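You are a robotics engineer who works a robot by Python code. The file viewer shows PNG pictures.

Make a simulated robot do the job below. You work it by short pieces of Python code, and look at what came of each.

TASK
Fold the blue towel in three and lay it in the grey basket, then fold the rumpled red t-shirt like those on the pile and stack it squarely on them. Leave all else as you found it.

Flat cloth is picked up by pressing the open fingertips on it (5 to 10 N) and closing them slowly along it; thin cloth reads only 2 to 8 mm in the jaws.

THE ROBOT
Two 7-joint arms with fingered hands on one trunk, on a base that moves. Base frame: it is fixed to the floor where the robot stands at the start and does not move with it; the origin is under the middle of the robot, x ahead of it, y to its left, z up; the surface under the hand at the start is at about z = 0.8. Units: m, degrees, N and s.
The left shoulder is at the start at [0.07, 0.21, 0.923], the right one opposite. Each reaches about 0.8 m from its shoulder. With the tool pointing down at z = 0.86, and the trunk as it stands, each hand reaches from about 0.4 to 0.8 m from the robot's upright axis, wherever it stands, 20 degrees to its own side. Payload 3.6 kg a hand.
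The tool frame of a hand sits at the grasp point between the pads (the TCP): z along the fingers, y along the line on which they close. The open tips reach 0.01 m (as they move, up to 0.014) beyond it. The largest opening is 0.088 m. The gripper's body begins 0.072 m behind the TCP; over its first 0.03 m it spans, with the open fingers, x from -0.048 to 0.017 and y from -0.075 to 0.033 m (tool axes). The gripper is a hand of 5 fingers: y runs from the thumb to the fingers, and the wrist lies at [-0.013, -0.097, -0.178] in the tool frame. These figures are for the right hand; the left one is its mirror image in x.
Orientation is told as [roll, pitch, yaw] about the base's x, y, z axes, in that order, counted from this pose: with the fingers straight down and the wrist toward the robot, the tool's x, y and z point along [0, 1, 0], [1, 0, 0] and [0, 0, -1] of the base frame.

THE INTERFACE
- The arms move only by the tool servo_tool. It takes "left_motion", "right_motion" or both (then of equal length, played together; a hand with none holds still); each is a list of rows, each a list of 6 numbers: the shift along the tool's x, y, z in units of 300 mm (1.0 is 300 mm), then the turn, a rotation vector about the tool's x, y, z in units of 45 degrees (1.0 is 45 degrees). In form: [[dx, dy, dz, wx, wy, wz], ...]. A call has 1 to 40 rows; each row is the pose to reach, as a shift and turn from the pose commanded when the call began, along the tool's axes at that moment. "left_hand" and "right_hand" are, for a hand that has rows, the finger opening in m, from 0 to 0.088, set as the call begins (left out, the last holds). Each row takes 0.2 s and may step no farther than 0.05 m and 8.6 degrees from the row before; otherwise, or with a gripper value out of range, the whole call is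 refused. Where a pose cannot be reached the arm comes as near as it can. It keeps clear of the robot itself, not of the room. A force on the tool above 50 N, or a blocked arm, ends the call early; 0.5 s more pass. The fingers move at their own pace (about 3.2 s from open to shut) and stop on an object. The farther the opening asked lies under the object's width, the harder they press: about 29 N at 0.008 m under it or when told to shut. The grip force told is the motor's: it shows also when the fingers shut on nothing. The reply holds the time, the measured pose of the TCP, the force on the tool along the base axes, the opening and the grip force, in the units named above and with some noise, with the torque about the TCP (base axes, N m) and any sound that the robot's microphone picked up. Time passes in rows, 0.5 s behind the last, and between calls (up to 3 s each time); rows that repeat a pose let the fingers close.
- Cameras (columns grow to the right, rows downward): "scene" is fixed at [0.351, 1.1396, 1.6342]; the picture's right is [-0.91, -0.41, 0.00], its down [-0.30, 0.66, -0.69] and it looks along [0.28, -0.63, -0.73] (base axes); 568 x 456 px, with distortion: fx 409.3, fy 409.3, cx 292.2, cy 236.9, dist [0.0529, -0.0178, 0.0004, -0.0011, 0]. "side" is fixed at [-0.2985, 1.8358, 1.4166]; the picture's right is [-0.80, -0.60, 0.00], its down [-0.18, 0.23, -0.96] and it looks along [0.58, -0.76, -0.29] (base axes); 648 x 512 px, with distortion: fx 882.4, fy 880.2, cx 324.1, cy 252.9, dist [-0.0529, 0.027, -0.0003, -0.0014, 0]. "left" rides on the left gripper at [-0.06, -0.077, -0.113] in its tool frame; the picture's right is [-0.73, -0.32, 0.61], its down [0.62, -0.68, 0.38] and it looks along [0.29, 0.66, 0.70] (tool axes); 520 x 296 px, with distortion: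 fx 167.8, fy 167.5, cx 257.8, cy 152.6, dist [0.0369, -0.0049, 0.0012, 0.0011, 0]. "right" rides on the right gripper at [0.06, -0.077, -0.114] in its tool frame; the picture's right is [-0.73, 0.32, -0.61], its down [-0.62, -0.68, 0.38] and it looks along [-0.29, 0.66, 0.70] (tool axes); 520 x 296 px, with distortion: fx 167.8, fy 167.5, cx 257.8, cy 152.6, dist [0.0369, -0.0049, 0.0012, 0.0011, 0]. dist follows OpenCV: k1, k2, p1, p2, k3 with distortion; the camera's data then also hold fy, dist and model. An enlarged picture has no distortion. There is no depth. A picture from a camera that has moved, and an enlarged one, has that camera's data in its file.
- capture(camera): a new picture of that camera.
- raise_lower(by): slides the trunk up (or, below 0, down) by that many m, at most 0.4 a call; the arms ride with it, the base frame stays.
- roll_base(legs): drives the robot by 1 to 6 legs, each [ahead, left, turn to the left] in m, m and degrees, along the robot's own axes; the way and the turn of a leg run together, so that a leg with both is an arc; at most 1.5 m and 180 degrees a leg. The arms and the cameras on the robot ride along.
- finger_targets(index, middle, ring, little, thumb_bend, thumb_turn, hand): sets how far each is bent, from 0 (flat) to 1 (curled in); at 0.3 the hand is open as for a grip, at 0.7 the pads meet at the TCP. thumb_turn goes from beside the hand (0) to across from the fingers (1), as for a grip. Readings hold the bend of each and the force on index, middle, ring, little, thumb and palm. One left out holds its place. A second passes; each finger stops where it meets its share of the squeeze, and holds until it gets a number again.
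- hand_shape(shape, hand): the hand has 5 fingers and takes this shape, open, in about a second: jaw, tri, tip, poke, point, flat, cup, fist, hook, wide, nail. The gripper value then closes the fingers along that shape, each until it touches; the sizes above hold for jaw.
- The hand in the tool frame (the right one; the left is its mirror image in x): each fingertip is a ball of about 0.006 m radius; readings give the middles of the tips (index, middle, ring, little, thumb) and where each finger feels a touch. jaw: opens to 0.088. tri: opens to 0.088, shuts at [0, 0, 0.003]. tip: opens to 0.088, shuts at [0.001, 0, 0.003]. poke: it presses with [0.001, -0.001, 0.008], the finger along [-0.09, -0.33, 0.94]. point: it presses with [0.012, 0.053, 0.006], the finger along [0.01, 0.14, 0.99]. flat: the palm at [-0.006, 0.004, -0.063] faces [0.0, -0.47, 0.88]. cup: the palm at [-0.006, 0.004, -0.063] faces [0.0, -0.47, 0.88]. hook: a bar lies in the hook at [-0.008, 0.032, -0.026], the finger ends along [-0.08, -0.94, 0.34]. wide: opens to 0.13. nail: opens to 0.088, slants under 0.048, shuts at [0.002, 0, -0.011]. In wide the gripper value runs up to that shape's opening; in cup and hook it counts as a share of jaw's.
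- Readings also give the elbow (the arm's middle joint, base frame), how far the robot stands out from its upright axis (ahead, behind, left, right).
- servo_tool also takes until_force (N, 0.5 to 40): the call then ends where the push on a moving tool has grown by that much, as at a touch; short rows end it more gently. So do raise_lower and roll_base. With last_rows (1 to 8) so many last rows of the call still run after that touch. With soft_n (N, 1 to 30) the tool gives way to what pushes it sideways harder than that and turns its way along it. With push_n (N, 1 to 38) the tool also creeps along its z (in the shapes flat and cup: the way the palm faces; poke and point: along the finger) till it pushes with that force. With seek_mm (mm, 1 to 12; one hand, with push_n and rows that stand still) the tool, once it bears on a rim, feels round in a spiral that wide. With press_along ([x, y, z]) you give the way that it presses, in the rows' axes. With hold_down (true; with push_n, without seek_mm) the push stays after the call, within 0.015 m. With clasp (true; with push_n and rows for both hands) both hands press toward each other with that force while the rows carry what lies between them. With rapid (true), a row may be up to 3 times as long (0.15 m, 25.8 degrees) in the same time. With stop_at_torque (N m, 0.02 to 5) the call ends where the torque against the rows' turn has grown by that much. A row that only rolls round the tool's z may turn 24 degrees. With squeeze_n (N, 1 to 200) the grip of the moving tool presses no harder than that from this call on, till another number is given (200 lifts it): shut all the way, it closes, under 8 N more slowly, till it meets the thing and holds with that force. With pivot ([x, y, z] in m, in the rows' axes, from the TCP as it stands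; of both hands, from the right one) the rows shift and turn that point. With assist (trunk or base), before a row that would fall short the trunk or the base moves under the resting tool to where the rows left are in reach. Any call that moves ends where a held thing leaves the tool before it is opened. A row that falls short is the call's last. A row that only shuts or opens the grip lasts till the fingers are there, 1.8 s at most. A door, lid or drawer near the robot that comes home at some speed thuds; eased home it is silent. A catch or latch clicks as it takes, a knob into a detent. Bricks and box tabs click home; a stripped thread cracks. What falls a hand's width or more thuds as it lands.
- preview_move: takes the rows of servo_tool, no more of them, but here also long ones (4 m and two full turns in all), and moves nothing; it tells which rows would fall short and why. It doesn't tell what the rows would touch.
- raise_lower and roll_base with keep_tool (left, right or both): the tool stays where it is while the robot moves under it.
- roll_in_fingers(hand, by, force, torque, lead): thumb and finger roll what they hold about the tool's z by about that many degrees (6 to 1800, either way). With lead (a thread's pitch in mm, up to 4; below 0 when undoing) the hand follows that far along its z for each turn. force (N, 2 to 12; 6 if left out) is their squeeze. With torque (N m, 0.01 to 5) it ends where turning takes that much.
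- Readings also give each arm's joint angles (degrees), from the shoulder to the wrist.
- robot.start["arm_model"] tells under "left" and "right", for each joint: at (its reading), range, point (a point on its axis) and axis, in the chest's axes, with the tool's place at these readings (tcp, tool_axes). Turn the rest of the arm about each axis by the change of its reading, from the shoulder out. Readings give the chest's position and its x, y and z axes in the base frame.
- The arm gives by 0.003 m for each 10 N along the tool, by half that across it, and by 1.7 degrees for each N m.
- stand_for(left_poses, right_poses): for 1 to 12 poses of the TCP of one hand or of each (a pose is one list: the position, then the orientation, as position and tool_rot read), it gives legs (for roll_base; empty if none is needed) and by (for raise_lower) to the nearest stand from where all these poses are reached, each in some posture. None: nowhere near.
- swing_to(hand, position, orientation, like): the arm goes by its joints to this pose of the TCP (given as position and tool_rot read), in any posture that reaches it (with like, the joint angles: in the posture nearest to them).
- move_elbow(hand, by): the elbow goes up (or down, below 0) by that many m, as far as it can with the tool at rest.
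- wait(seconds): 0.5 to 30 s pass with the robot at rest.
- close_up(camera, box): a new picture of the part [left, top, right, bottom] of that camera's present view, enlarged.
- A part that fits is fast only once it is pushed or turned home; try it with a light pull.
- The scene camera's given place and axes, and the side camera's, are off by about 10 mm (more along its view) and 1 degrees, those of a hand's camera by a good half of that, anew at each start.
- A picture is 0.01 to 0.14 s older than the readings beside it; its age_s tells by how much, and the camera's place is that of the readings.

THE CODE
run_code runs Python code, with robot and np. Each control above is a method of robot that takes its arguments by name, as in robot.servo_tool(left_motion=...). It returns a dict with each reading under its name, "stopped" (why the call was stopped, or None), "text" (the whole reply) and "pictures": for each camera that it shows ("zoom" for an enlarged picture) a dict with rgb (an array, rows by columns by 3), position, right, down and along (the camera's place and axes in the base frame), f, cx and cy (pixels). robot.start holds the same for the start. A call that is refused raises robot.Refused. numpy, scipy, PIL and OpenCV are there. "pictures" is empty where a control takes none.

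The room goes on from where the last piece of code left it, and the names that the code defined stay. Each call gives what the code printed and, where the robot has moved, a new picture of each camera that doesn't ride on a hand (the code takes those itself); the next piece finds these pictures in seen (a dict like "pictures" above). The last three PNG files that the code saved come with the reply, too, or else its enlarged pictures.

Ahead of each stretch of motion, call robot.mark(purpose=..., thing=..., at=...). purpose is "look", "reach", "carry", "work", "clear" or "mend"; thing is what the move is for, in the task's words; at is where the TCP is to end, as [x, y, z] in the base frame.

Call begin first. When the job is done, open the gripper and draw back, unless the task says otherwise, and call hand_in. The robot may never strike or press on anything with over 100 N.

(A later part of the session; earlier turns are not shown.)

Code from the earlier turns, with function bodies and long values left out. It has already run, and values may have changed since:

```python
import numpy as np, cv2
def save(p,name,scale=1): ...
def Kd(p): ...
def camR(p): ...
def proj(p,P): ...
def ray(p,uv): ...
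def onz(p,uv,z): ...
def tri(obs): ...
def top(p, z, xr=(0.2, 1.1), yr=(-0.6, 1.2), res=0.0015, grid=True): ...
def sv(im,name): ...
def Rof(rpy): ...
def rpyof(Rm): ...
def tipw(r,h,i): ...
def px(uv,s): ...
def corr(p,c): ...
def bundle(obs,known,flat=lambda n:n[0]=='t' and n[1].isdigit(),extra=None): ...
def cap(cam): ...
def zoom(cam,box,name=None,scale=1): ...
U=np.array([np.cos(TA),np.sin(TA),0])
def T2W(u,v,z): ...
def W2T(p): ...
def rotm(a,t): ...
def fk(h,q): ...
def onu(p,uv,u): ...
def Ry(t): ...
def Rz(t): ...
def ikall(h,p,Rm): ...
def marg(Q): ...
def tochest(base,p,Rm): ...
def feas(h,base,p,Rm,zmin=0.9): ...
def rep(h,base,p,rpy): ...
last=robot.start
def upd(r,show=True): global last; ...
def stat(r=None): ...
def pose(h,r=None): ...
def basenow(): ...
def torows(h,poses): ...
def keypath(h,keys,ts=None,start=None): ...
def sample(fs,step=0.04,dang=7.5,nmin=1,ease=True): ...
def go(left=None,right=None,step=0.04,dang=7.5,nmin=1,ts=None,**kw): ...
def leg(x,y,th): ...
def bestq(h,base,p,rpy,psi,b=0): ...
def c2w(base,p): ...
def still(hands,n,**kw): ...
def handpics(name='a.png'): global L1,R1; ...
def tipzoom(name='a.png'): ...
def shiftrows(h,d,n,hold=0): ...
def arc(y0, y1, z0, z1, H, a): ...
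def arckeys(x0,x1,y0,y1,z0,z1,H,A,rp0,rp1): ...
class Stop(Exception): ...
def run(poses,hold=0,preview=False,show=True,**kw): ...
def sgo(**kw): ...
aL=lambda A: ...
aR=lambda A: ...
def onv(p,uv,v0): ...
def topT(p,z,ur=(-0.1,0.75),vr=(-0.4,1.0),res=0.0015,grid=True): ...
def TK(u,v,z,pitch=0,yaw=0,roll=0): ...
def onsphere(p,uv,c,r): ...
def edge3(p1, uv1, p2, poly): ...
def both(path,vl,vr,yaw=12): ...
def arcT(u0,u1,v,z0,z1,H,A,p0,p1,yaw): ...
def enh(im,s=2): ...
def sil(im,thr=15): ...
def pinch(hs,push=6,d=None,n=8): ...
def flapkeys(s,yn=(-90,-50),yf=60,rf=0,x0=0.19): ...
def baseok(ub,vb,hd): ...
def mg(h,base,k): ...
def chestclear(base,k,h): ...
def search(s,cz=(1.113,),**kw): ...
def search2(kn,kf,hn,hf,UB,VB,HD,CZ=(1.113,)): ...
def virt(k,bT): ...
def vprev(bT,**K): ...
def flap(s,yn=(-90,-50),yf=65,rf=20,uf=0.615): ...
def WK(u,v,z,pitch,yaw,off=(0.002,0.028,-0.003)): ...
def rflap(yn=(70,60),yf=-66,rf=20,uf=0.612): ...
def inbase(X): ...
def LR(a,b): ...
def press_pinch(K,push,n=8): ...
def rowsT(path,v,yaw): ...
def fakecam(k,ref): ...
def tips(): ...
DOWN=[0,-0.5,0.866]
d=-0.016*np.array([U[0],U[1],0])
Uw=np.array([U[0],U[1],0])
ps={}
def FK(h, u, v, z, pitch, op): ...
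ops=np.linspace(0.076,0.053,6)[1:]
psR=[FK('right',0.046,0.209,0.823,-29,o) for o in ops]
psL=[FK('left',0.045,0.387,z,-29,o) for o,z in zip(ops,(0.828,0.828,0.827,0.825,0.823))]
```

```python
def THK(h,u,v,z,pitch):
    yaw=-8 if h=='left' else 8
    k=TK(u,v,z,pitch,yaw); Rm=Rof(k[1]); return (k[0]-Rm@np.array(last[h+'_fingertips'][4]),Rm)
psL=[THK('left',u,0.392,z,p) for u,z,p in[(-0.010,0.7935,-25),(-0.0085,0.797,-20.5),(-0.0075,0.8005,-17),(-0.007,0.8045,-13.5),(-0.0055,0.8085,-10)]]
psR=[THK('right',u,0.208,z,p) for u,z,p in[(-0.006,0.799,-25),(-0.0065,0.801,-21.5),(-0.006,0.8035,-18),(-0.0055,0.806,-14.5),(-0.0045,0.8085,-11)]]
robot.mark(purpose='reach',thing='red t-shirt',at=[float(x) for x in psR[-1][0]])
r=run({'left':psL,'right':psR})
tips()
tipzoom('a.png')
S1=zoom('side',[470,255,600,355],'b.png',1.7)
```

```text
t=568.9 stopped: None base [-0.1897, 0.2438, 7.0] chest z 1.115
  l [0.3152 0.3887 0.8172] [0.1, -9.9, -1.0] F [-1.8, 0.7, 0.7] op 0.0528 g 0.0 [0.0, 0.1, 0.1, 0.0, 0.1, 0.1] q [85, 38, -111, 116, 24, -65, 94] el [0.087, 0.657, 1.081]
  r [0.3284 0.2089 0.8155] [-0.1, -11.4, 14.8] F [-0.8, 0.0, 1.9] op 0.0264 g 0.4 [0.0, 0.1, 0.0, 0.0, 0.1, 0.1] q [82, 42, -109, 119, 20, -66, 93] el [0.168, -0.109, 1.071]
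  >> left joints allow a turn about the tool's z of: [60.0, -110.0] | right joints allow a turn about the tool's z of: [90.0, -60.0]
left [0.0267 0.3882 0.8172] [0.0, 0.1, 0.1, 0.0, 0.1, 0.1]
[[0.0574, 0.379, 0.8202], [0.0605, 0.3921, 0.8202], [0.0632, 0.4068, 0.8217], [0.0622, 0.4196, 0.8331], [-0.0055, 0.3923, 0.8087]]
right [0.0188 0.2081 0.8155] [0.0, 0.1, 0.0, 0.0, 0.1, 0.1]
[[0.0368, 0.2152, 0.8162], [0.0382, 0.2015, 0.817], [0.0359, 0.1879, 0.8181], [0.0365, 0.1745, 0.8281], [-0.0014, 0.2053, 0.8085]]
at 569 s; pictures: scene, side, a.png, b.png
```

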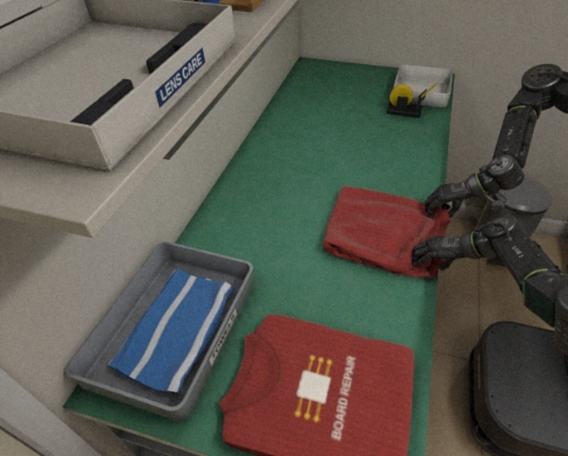

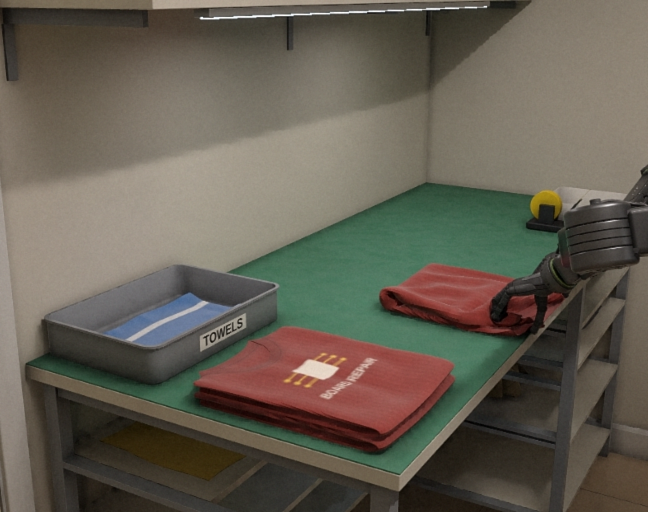

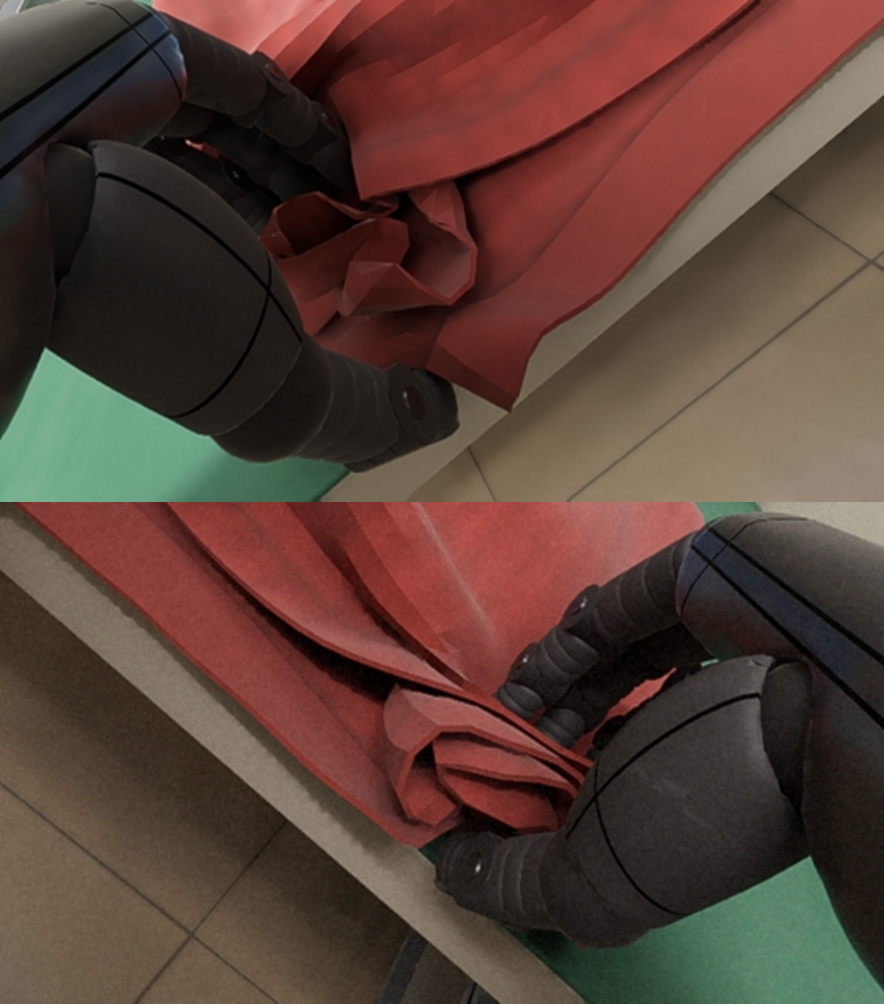

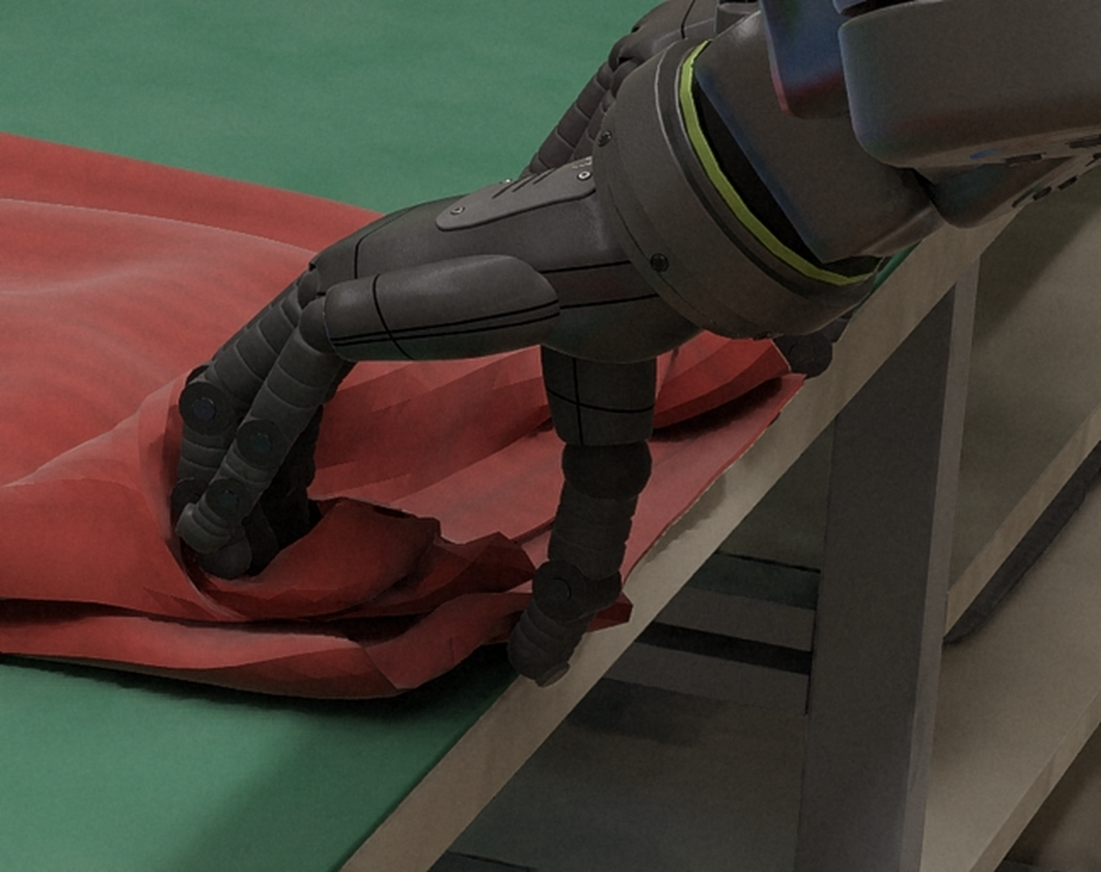

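```python
robot.mark(purpose='work',thing='red t-shirt',at=[float(x) for x in TK(0.029,0.208,0.814)[0]])
pl,Rl=pose('left'); pr,Rr=pose('right')
psL=[(pl+(Uw*0.006+[0,0,-0.003])*min(1,(i+1)/7),Rl) for i in range(10)]
psR=[(pr+(Uw*0.011+[0,0,-0.0015])*min(1,(i+1)/4),Rr) for i in range(10)]
try: r=run({'left':psL,'right':psR},left_hand=0.0,right_hand=0.0)
except Stop as e: print(e)
tips()
tipzoom('a.png')
S1=zoom('side',[470,255,600,355],'b.png',1.7)
z1=zoom('scene',[300,150,480,300],'c.png',1.8)
```

```text
t=571.6 stopped: None base [-0.1897, 0.2438, 7.0] chest z 1.1154
  l [0.3217 0.3889 0.8166] [0.1, -10.2, -1.0] F [0.5, -0.5, 7.2] op 0.0006 g 29.0 [0.1, 0.0, 0.1, 0.1, 0.1, 0.0] q [86, 37, -112, 114, 24, -64, 94] el [0.09, 0.654, 1.084]
  r [0.3391 0.2114 0.8171] [-0.1, -11.6, 14.9] F [-0.5, -0.1, 7.3] op 0.0054 g 29.4 [0.0, 0.0, 0.0, 0.1, 0.0, 0.1] q [82, 41, -109, 117, 21, -65, 92] el [0.17, -0.106, 1.072]
  >> left_mean force: [0.2, -0.19, 5.79] | right_mean force: [-0.3, 0.74, 7.57] | left joints allow a turn about the tool's z of: [60.0, -110.0] | right joints allow a turn about the tool's z of: [100.0, -60.0]
left [0.0332 0.3877 0.8166] [0.1, 0.0, 0.1, 0.1, 0.1, 0.0]
[[0.039, 0.3822, 0.814], [0.0419, 0.3954, 0.8153], [0.0395, 0.4109, 0.8162], [0.0387, 0.4221, 0.8261], [0.0241, 0.3888, 0.8122]]
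right [0.0297 0.2094 0.8171] [0.0, 0.0, 0.0, 0.1, 0.0, 0.1]
[[0.0395, 0.2146, 0.8162], [0.04, 0.2022, 0.8159], [0.0394, 0.1865, 0.8173], [0.038, 0.1738, 0.8278], [0.0242, 0.2103, 0.8153]]
at 573 s; pictures: scene, side, a.png, b.png, c.png
```

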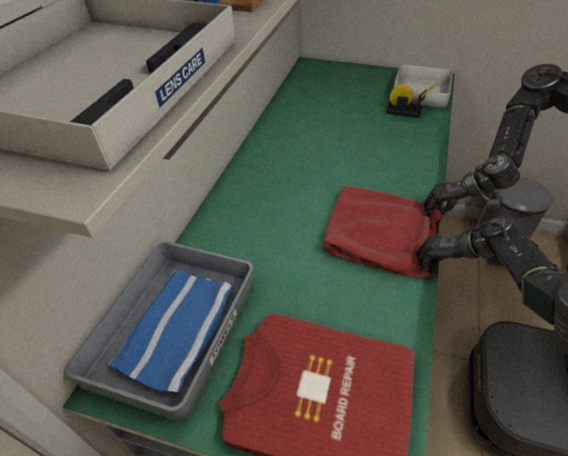

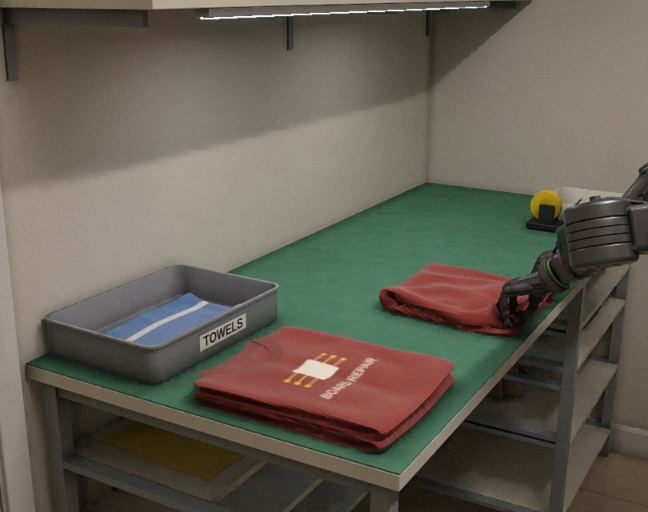

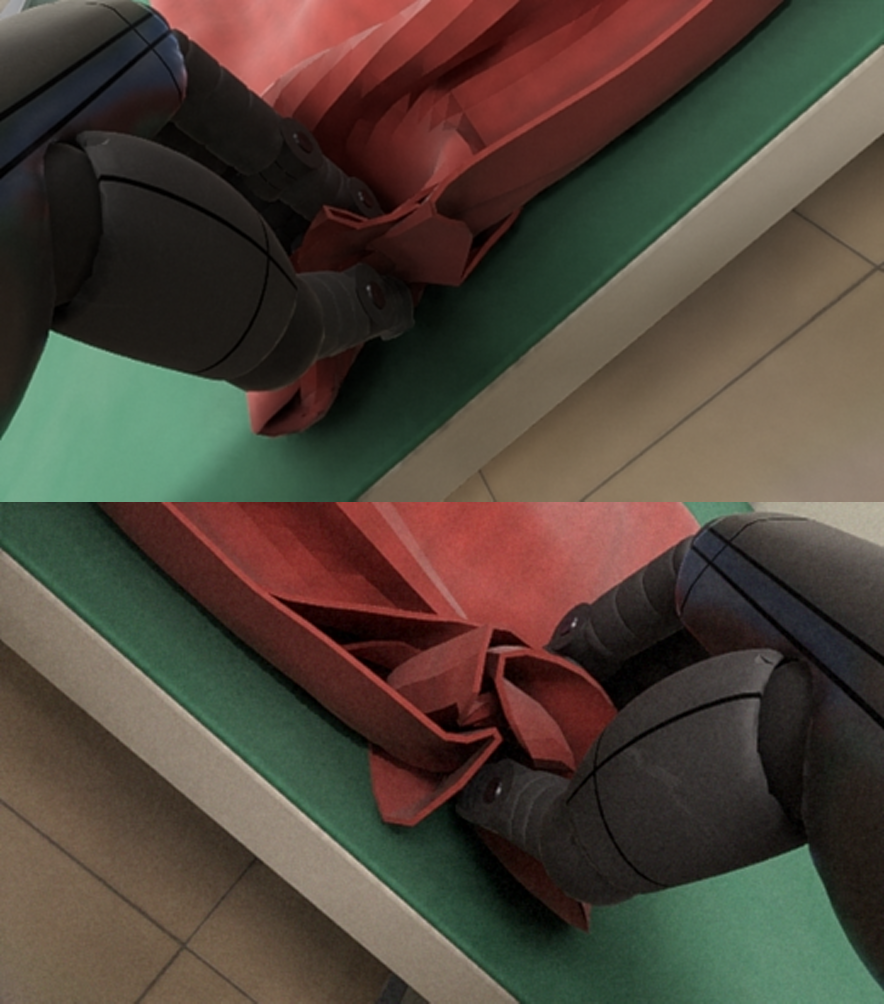

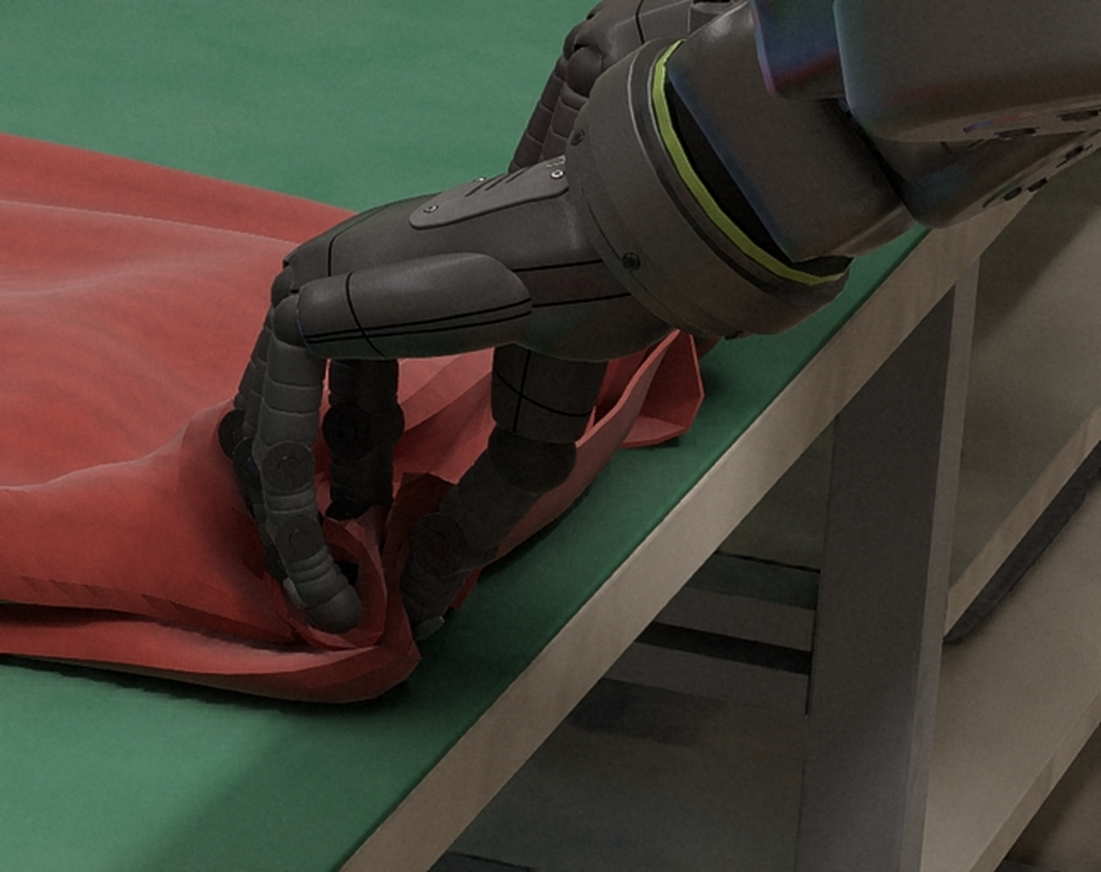

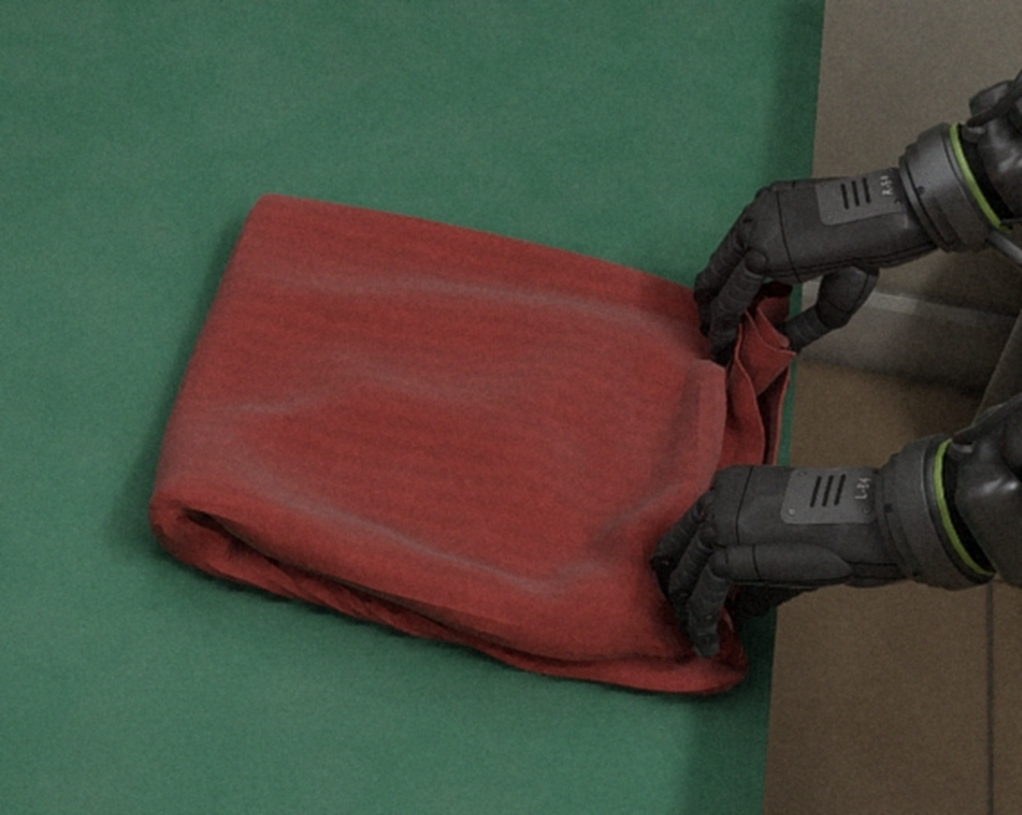

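```python
K=both([(0.034,0.845,-12),(0.05,0.93,-17)],0.3885,0.2085,8)
robot.mark(purpose='carry',thing='red t-shirt',at=[float(x) for x in K['right'][-1][0]])
r=sgo(step=0.014,**K)
handpics('a.png')
S1=zoom('side',[350,170,620,370],'b.png',1.9)
z1=zoom('scene',[300,130,500,300],'c.png',1.8)
```

```text
10 rows: every row is in reach
t=576.4 stopped: None base [-0.1897, 0.2438, 7.0] chest z 1.1144
  l [0.339  0.3917 0.927 ] [0.1, -16.5, -1.5] F [-0.3, 0.1, -0.3] op 0.0 g 28.4 [0.1, 0.0, 0.1, 0.0, 0.1, 0.0] q [97, 41, -107, 121, 33, -67, 90] el [0.078, 0.668, 1.138]
  r [0.3604 0.2128 0.9264] [0.1, -16.6, 14.5] F [0.0, 0.3, -0.4] op 0.0 g 13.2 [0.0, 0.0, 0.0, 0.1, 0.0, 0.1] q [94, 44, -104, 122, 32, -68, 87] el [0.167, -0.118, 1.127]
  >> left joints allow a turn about the tool's z of: [50.0, -120.0] | right joints allow a turn about the tool's z of: [120.0, -50.0]
at 577 s; pictures: scene, side, a.png, b.png, c.png
```

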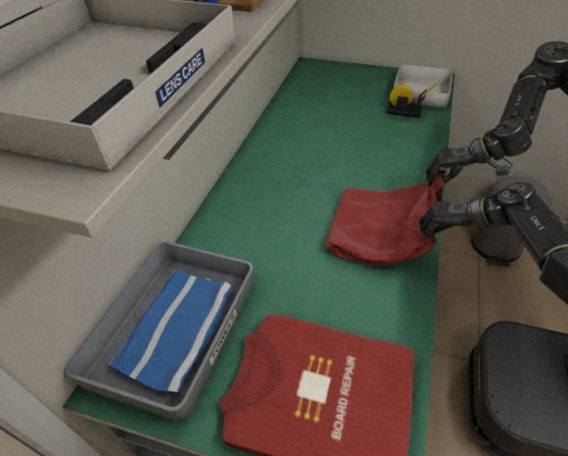

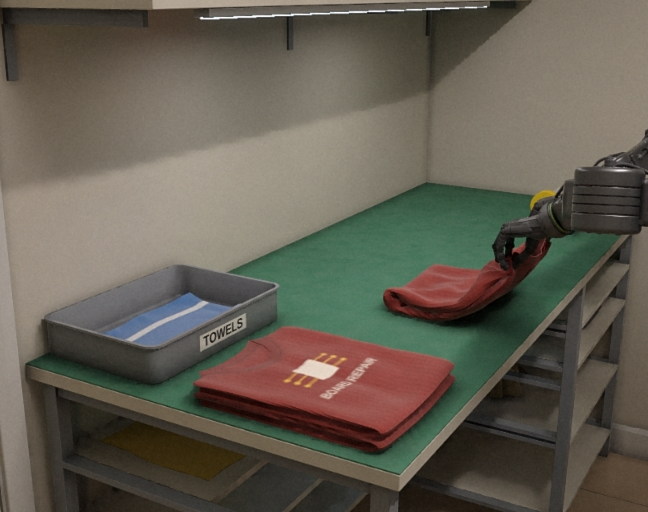

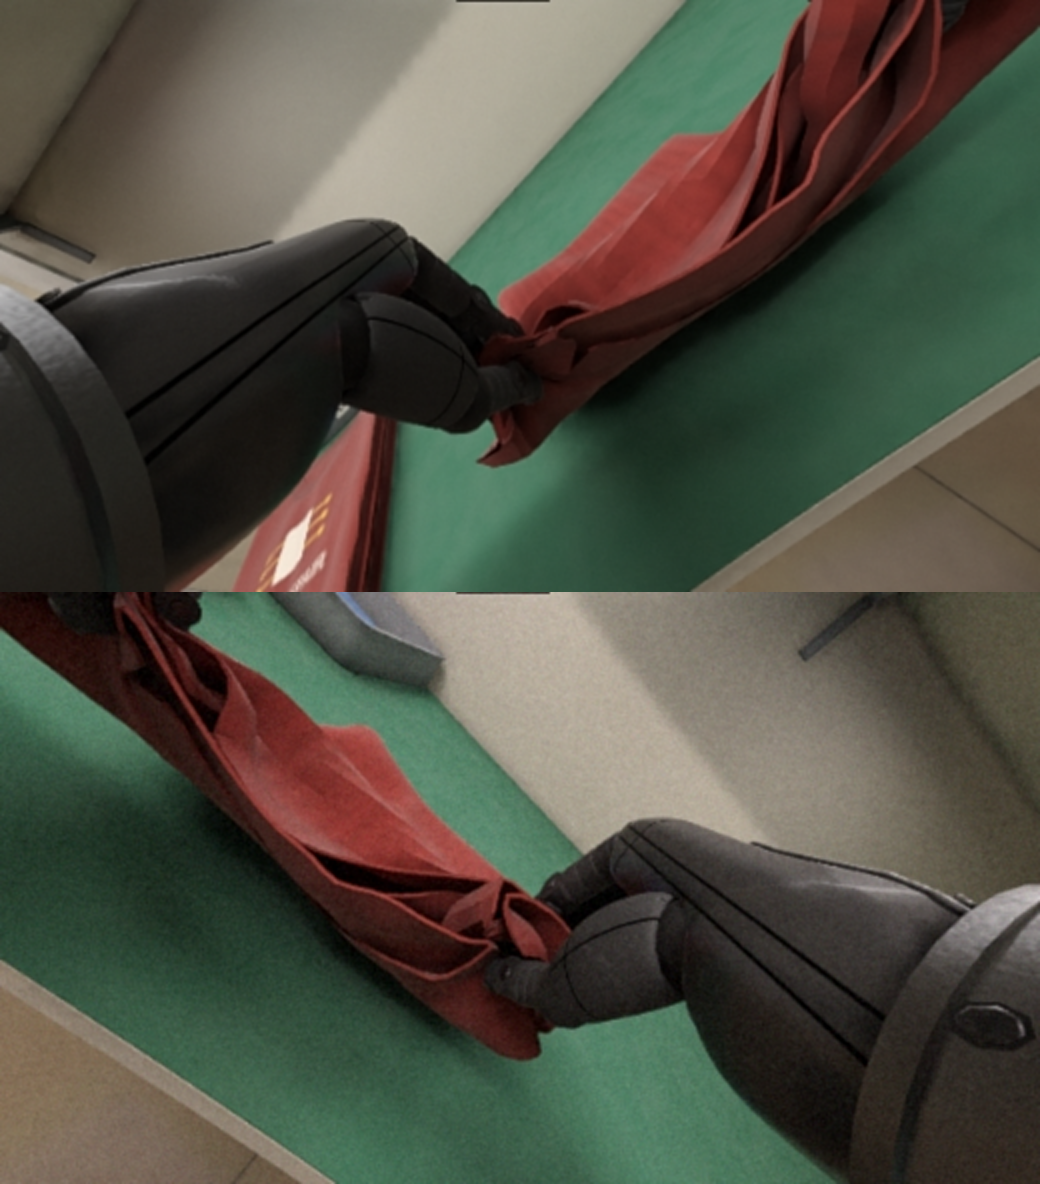

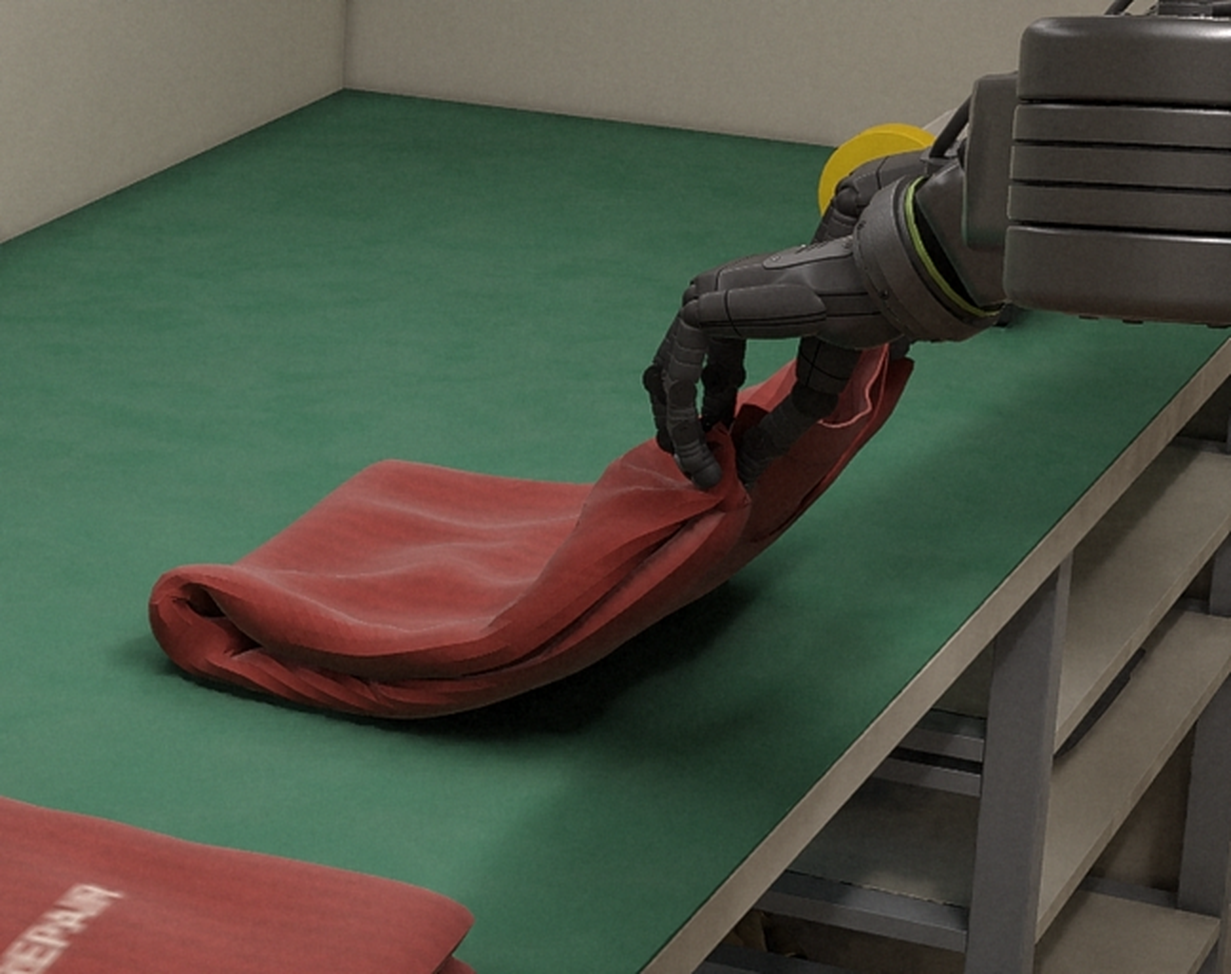

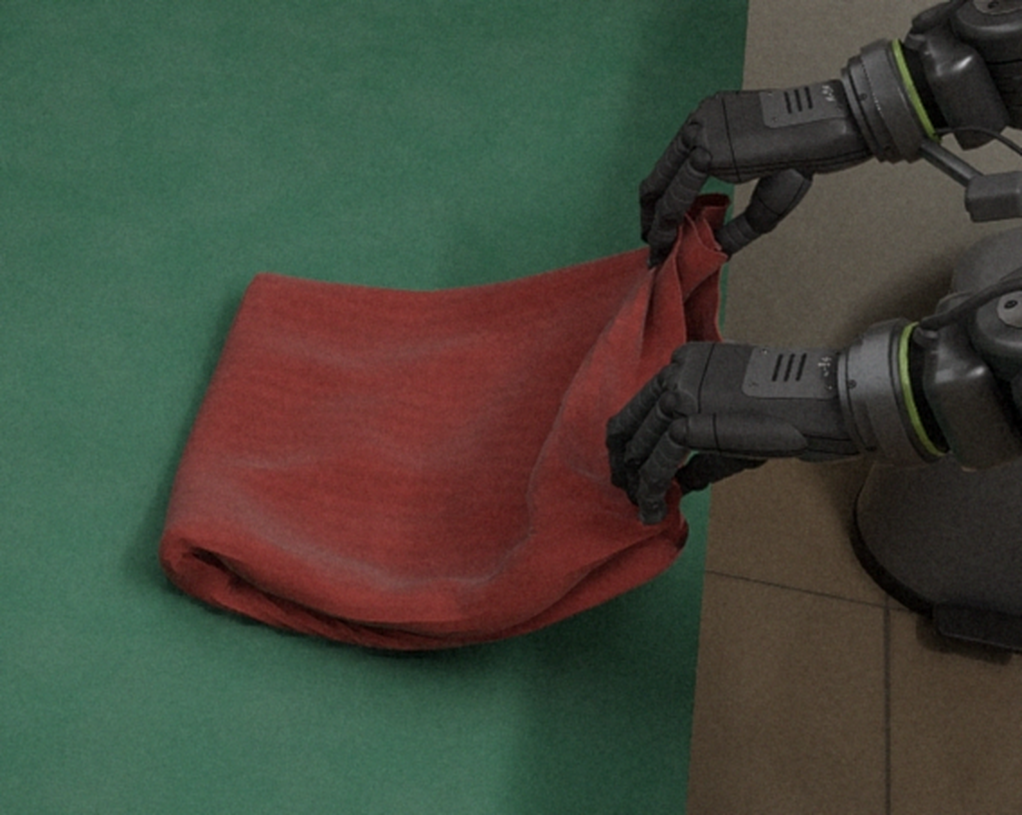

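```python
K=both([(0.075,1.01,-20),(0.08,1.09,-22),(0.06,1.185,-24)],0.3885,0.2085,8)
robot.mark(purpose='carry',thing='red t-shirt',at=[float(x) for x in K['right'][-1][0]])
r=sgo(step=0.016,**K)
handpics('a.png')
S1=zoom('side',[380,40,648,370],'b.png',1.7)
z1=zoom('scene',[330,60,560,300],'c.png',1.8)
```

```text
18 rows: every row is in reach
t=580.9 stopped: None base [-0.1897, 0.2438, 7.0] chest z 1.1151
  l [0.3489 0.3933 1.1844] [0.0, -23.8, -1.3] F [-1.0, 0.4, 0.7] op 0.0 g 29.6 [0.0, 0.1, 0.1, 0.0, 0.0, 0.0] q [126, 40, -96, 111, 66, -70, 70] el [0.038, 0.658, 1.261]
  r [0.3688 0.2136 1.1843] [-0.1, -23.8, 14.8] F [-0.1, 0.5, -0.9] op 0.0 g 12.8 [0.0, 0.1, 0.0, 0.1, 0.0, 0.0] q [127, 42, -97, 112, 66, -70, 70] el [0.126, -0.115, 1.26]
  >> left joints allow a turn about the tool's z of: [110.0, -90.0] | right joints allow a turn about the tool's z of: [90.0, -110.0]
at 581 s; pictures: scene, side, a.png, b.png, c.png
```

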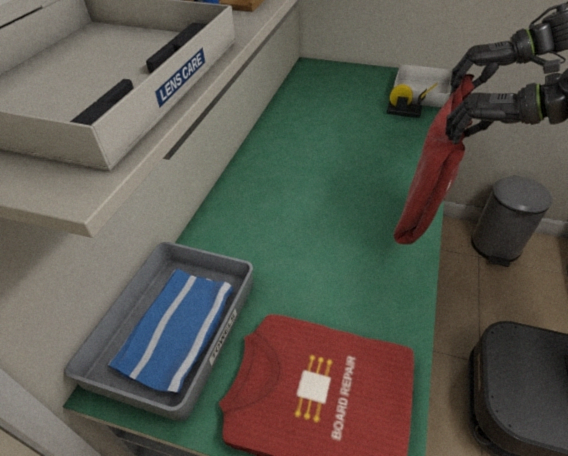

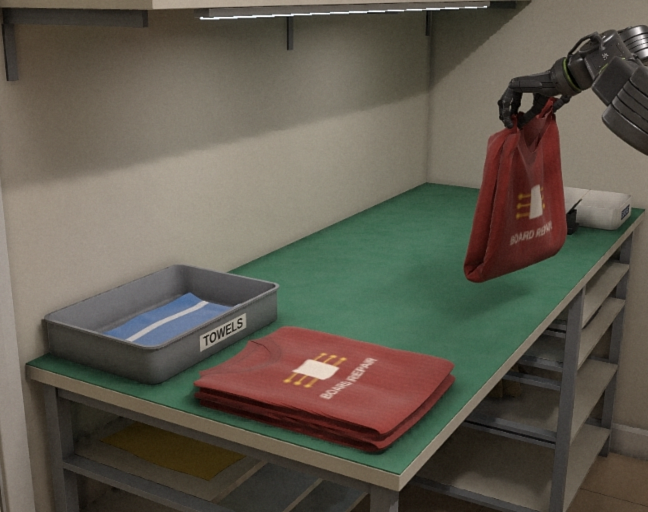

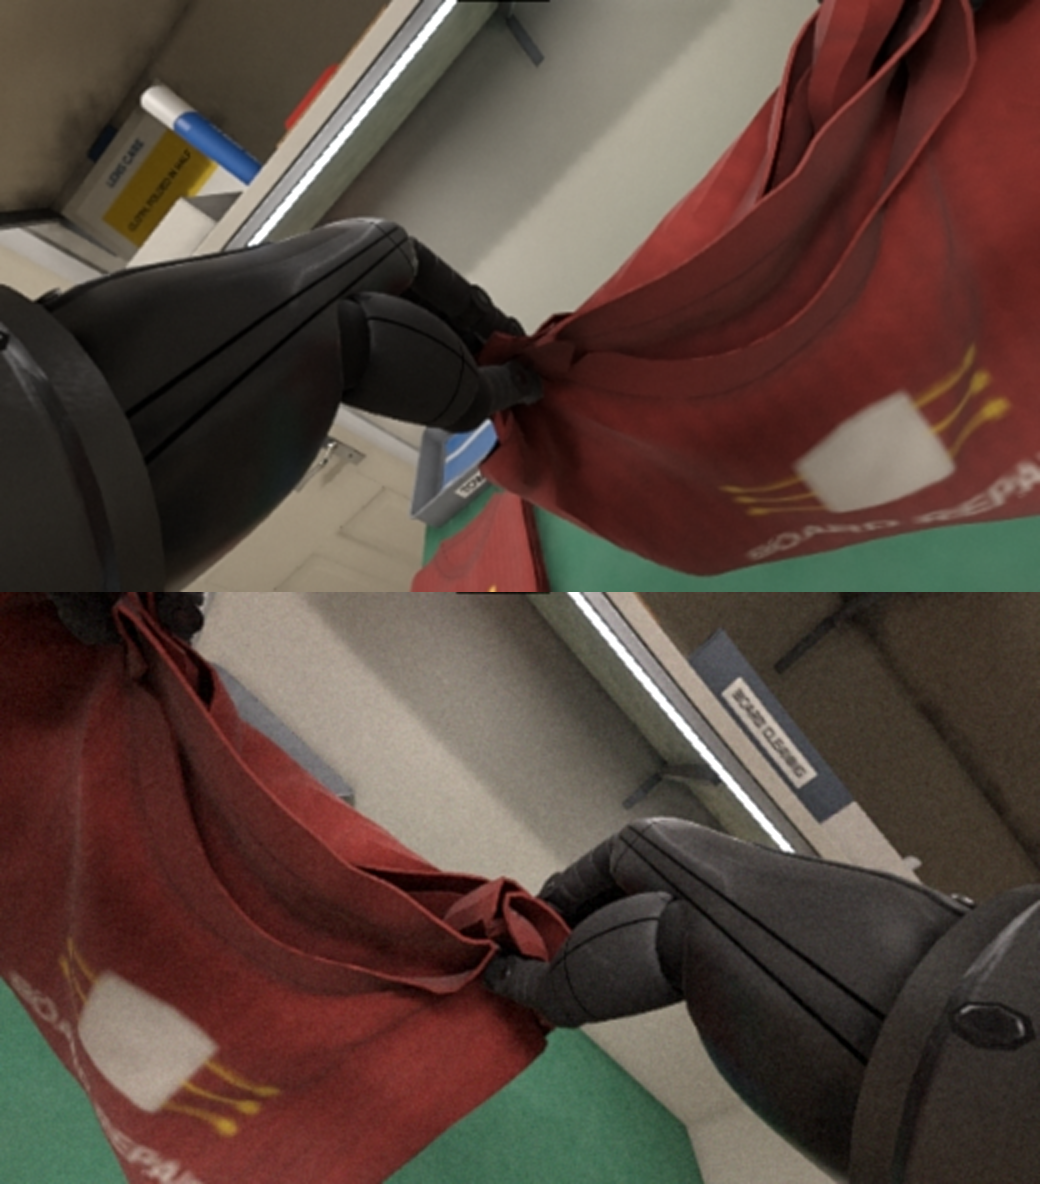

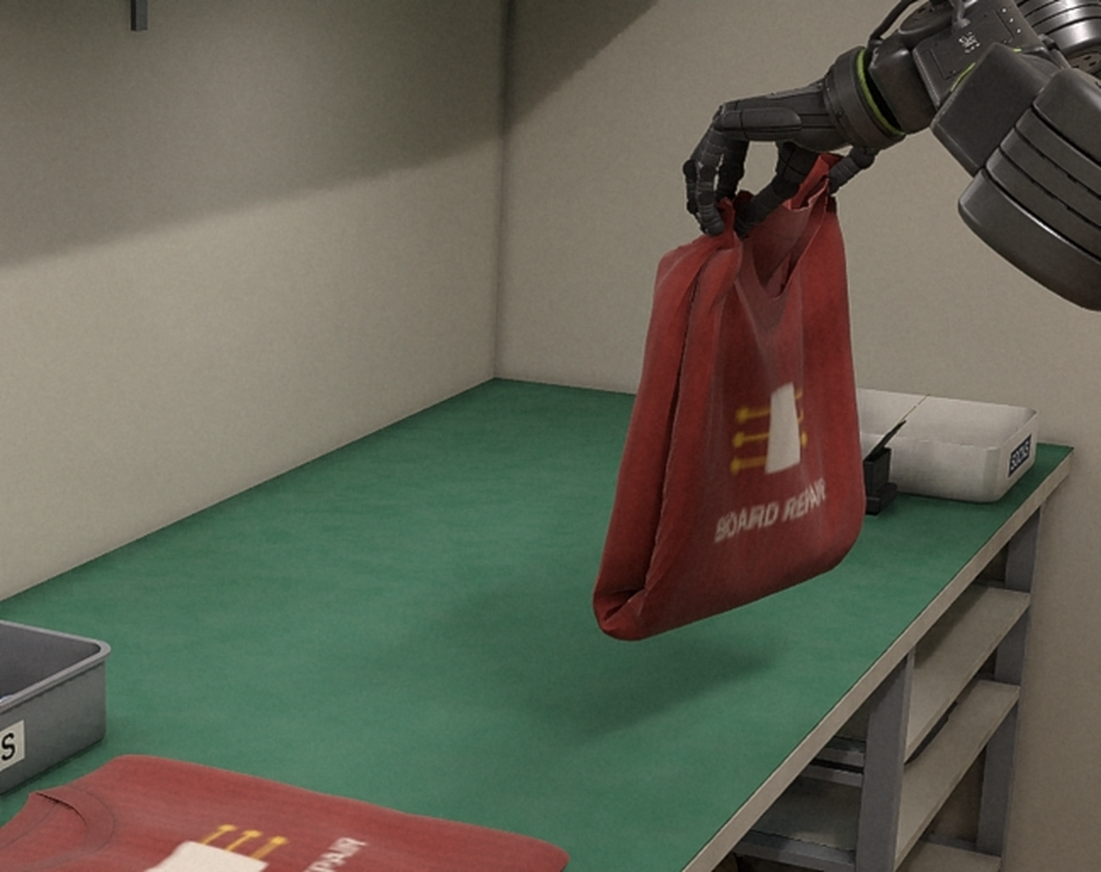

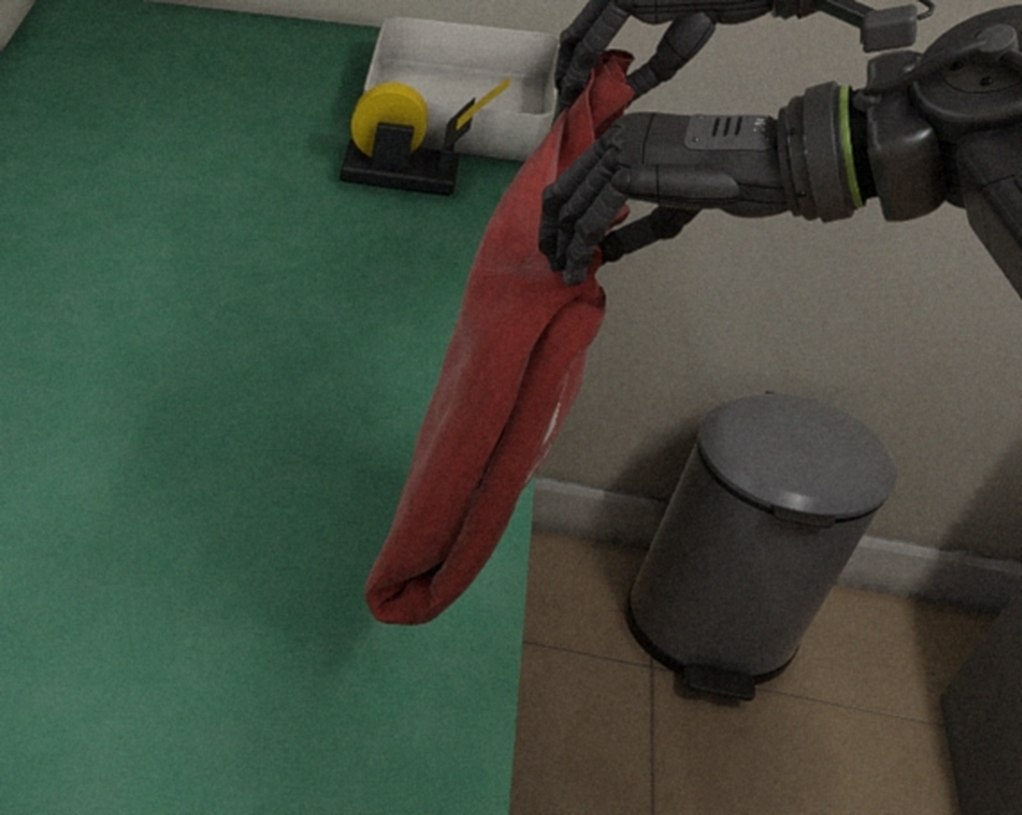

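```python
X,res=tri([(S1,np.array((618,636))/1.7),(z1,np.array((400,621))/1.8)]); print('bottom left',np.round(W2T(X),3),res)
print('bottom right',np.round(W2T(onv(S1,np.array((845,560))/1.7,0.165)),3))
Ps=zoom('side',[185,310,465,460],'a.png',1.8); Pc=zoom('scene',[205,300,430,456],'b.png',1.9)
sv(topT(Pc,0.835,(-0.03,0.45),(0.6,0.98),0.0005),'c.png')
```

```text
bottom left [0.104 0.422 0.896] [array([ 2.1, -1. ]), array([-2.1,  1.1])]
bottom right [[-0.297  0.201  0.897]]
at 581 s; pictures: a.png, b.png, c.png
```

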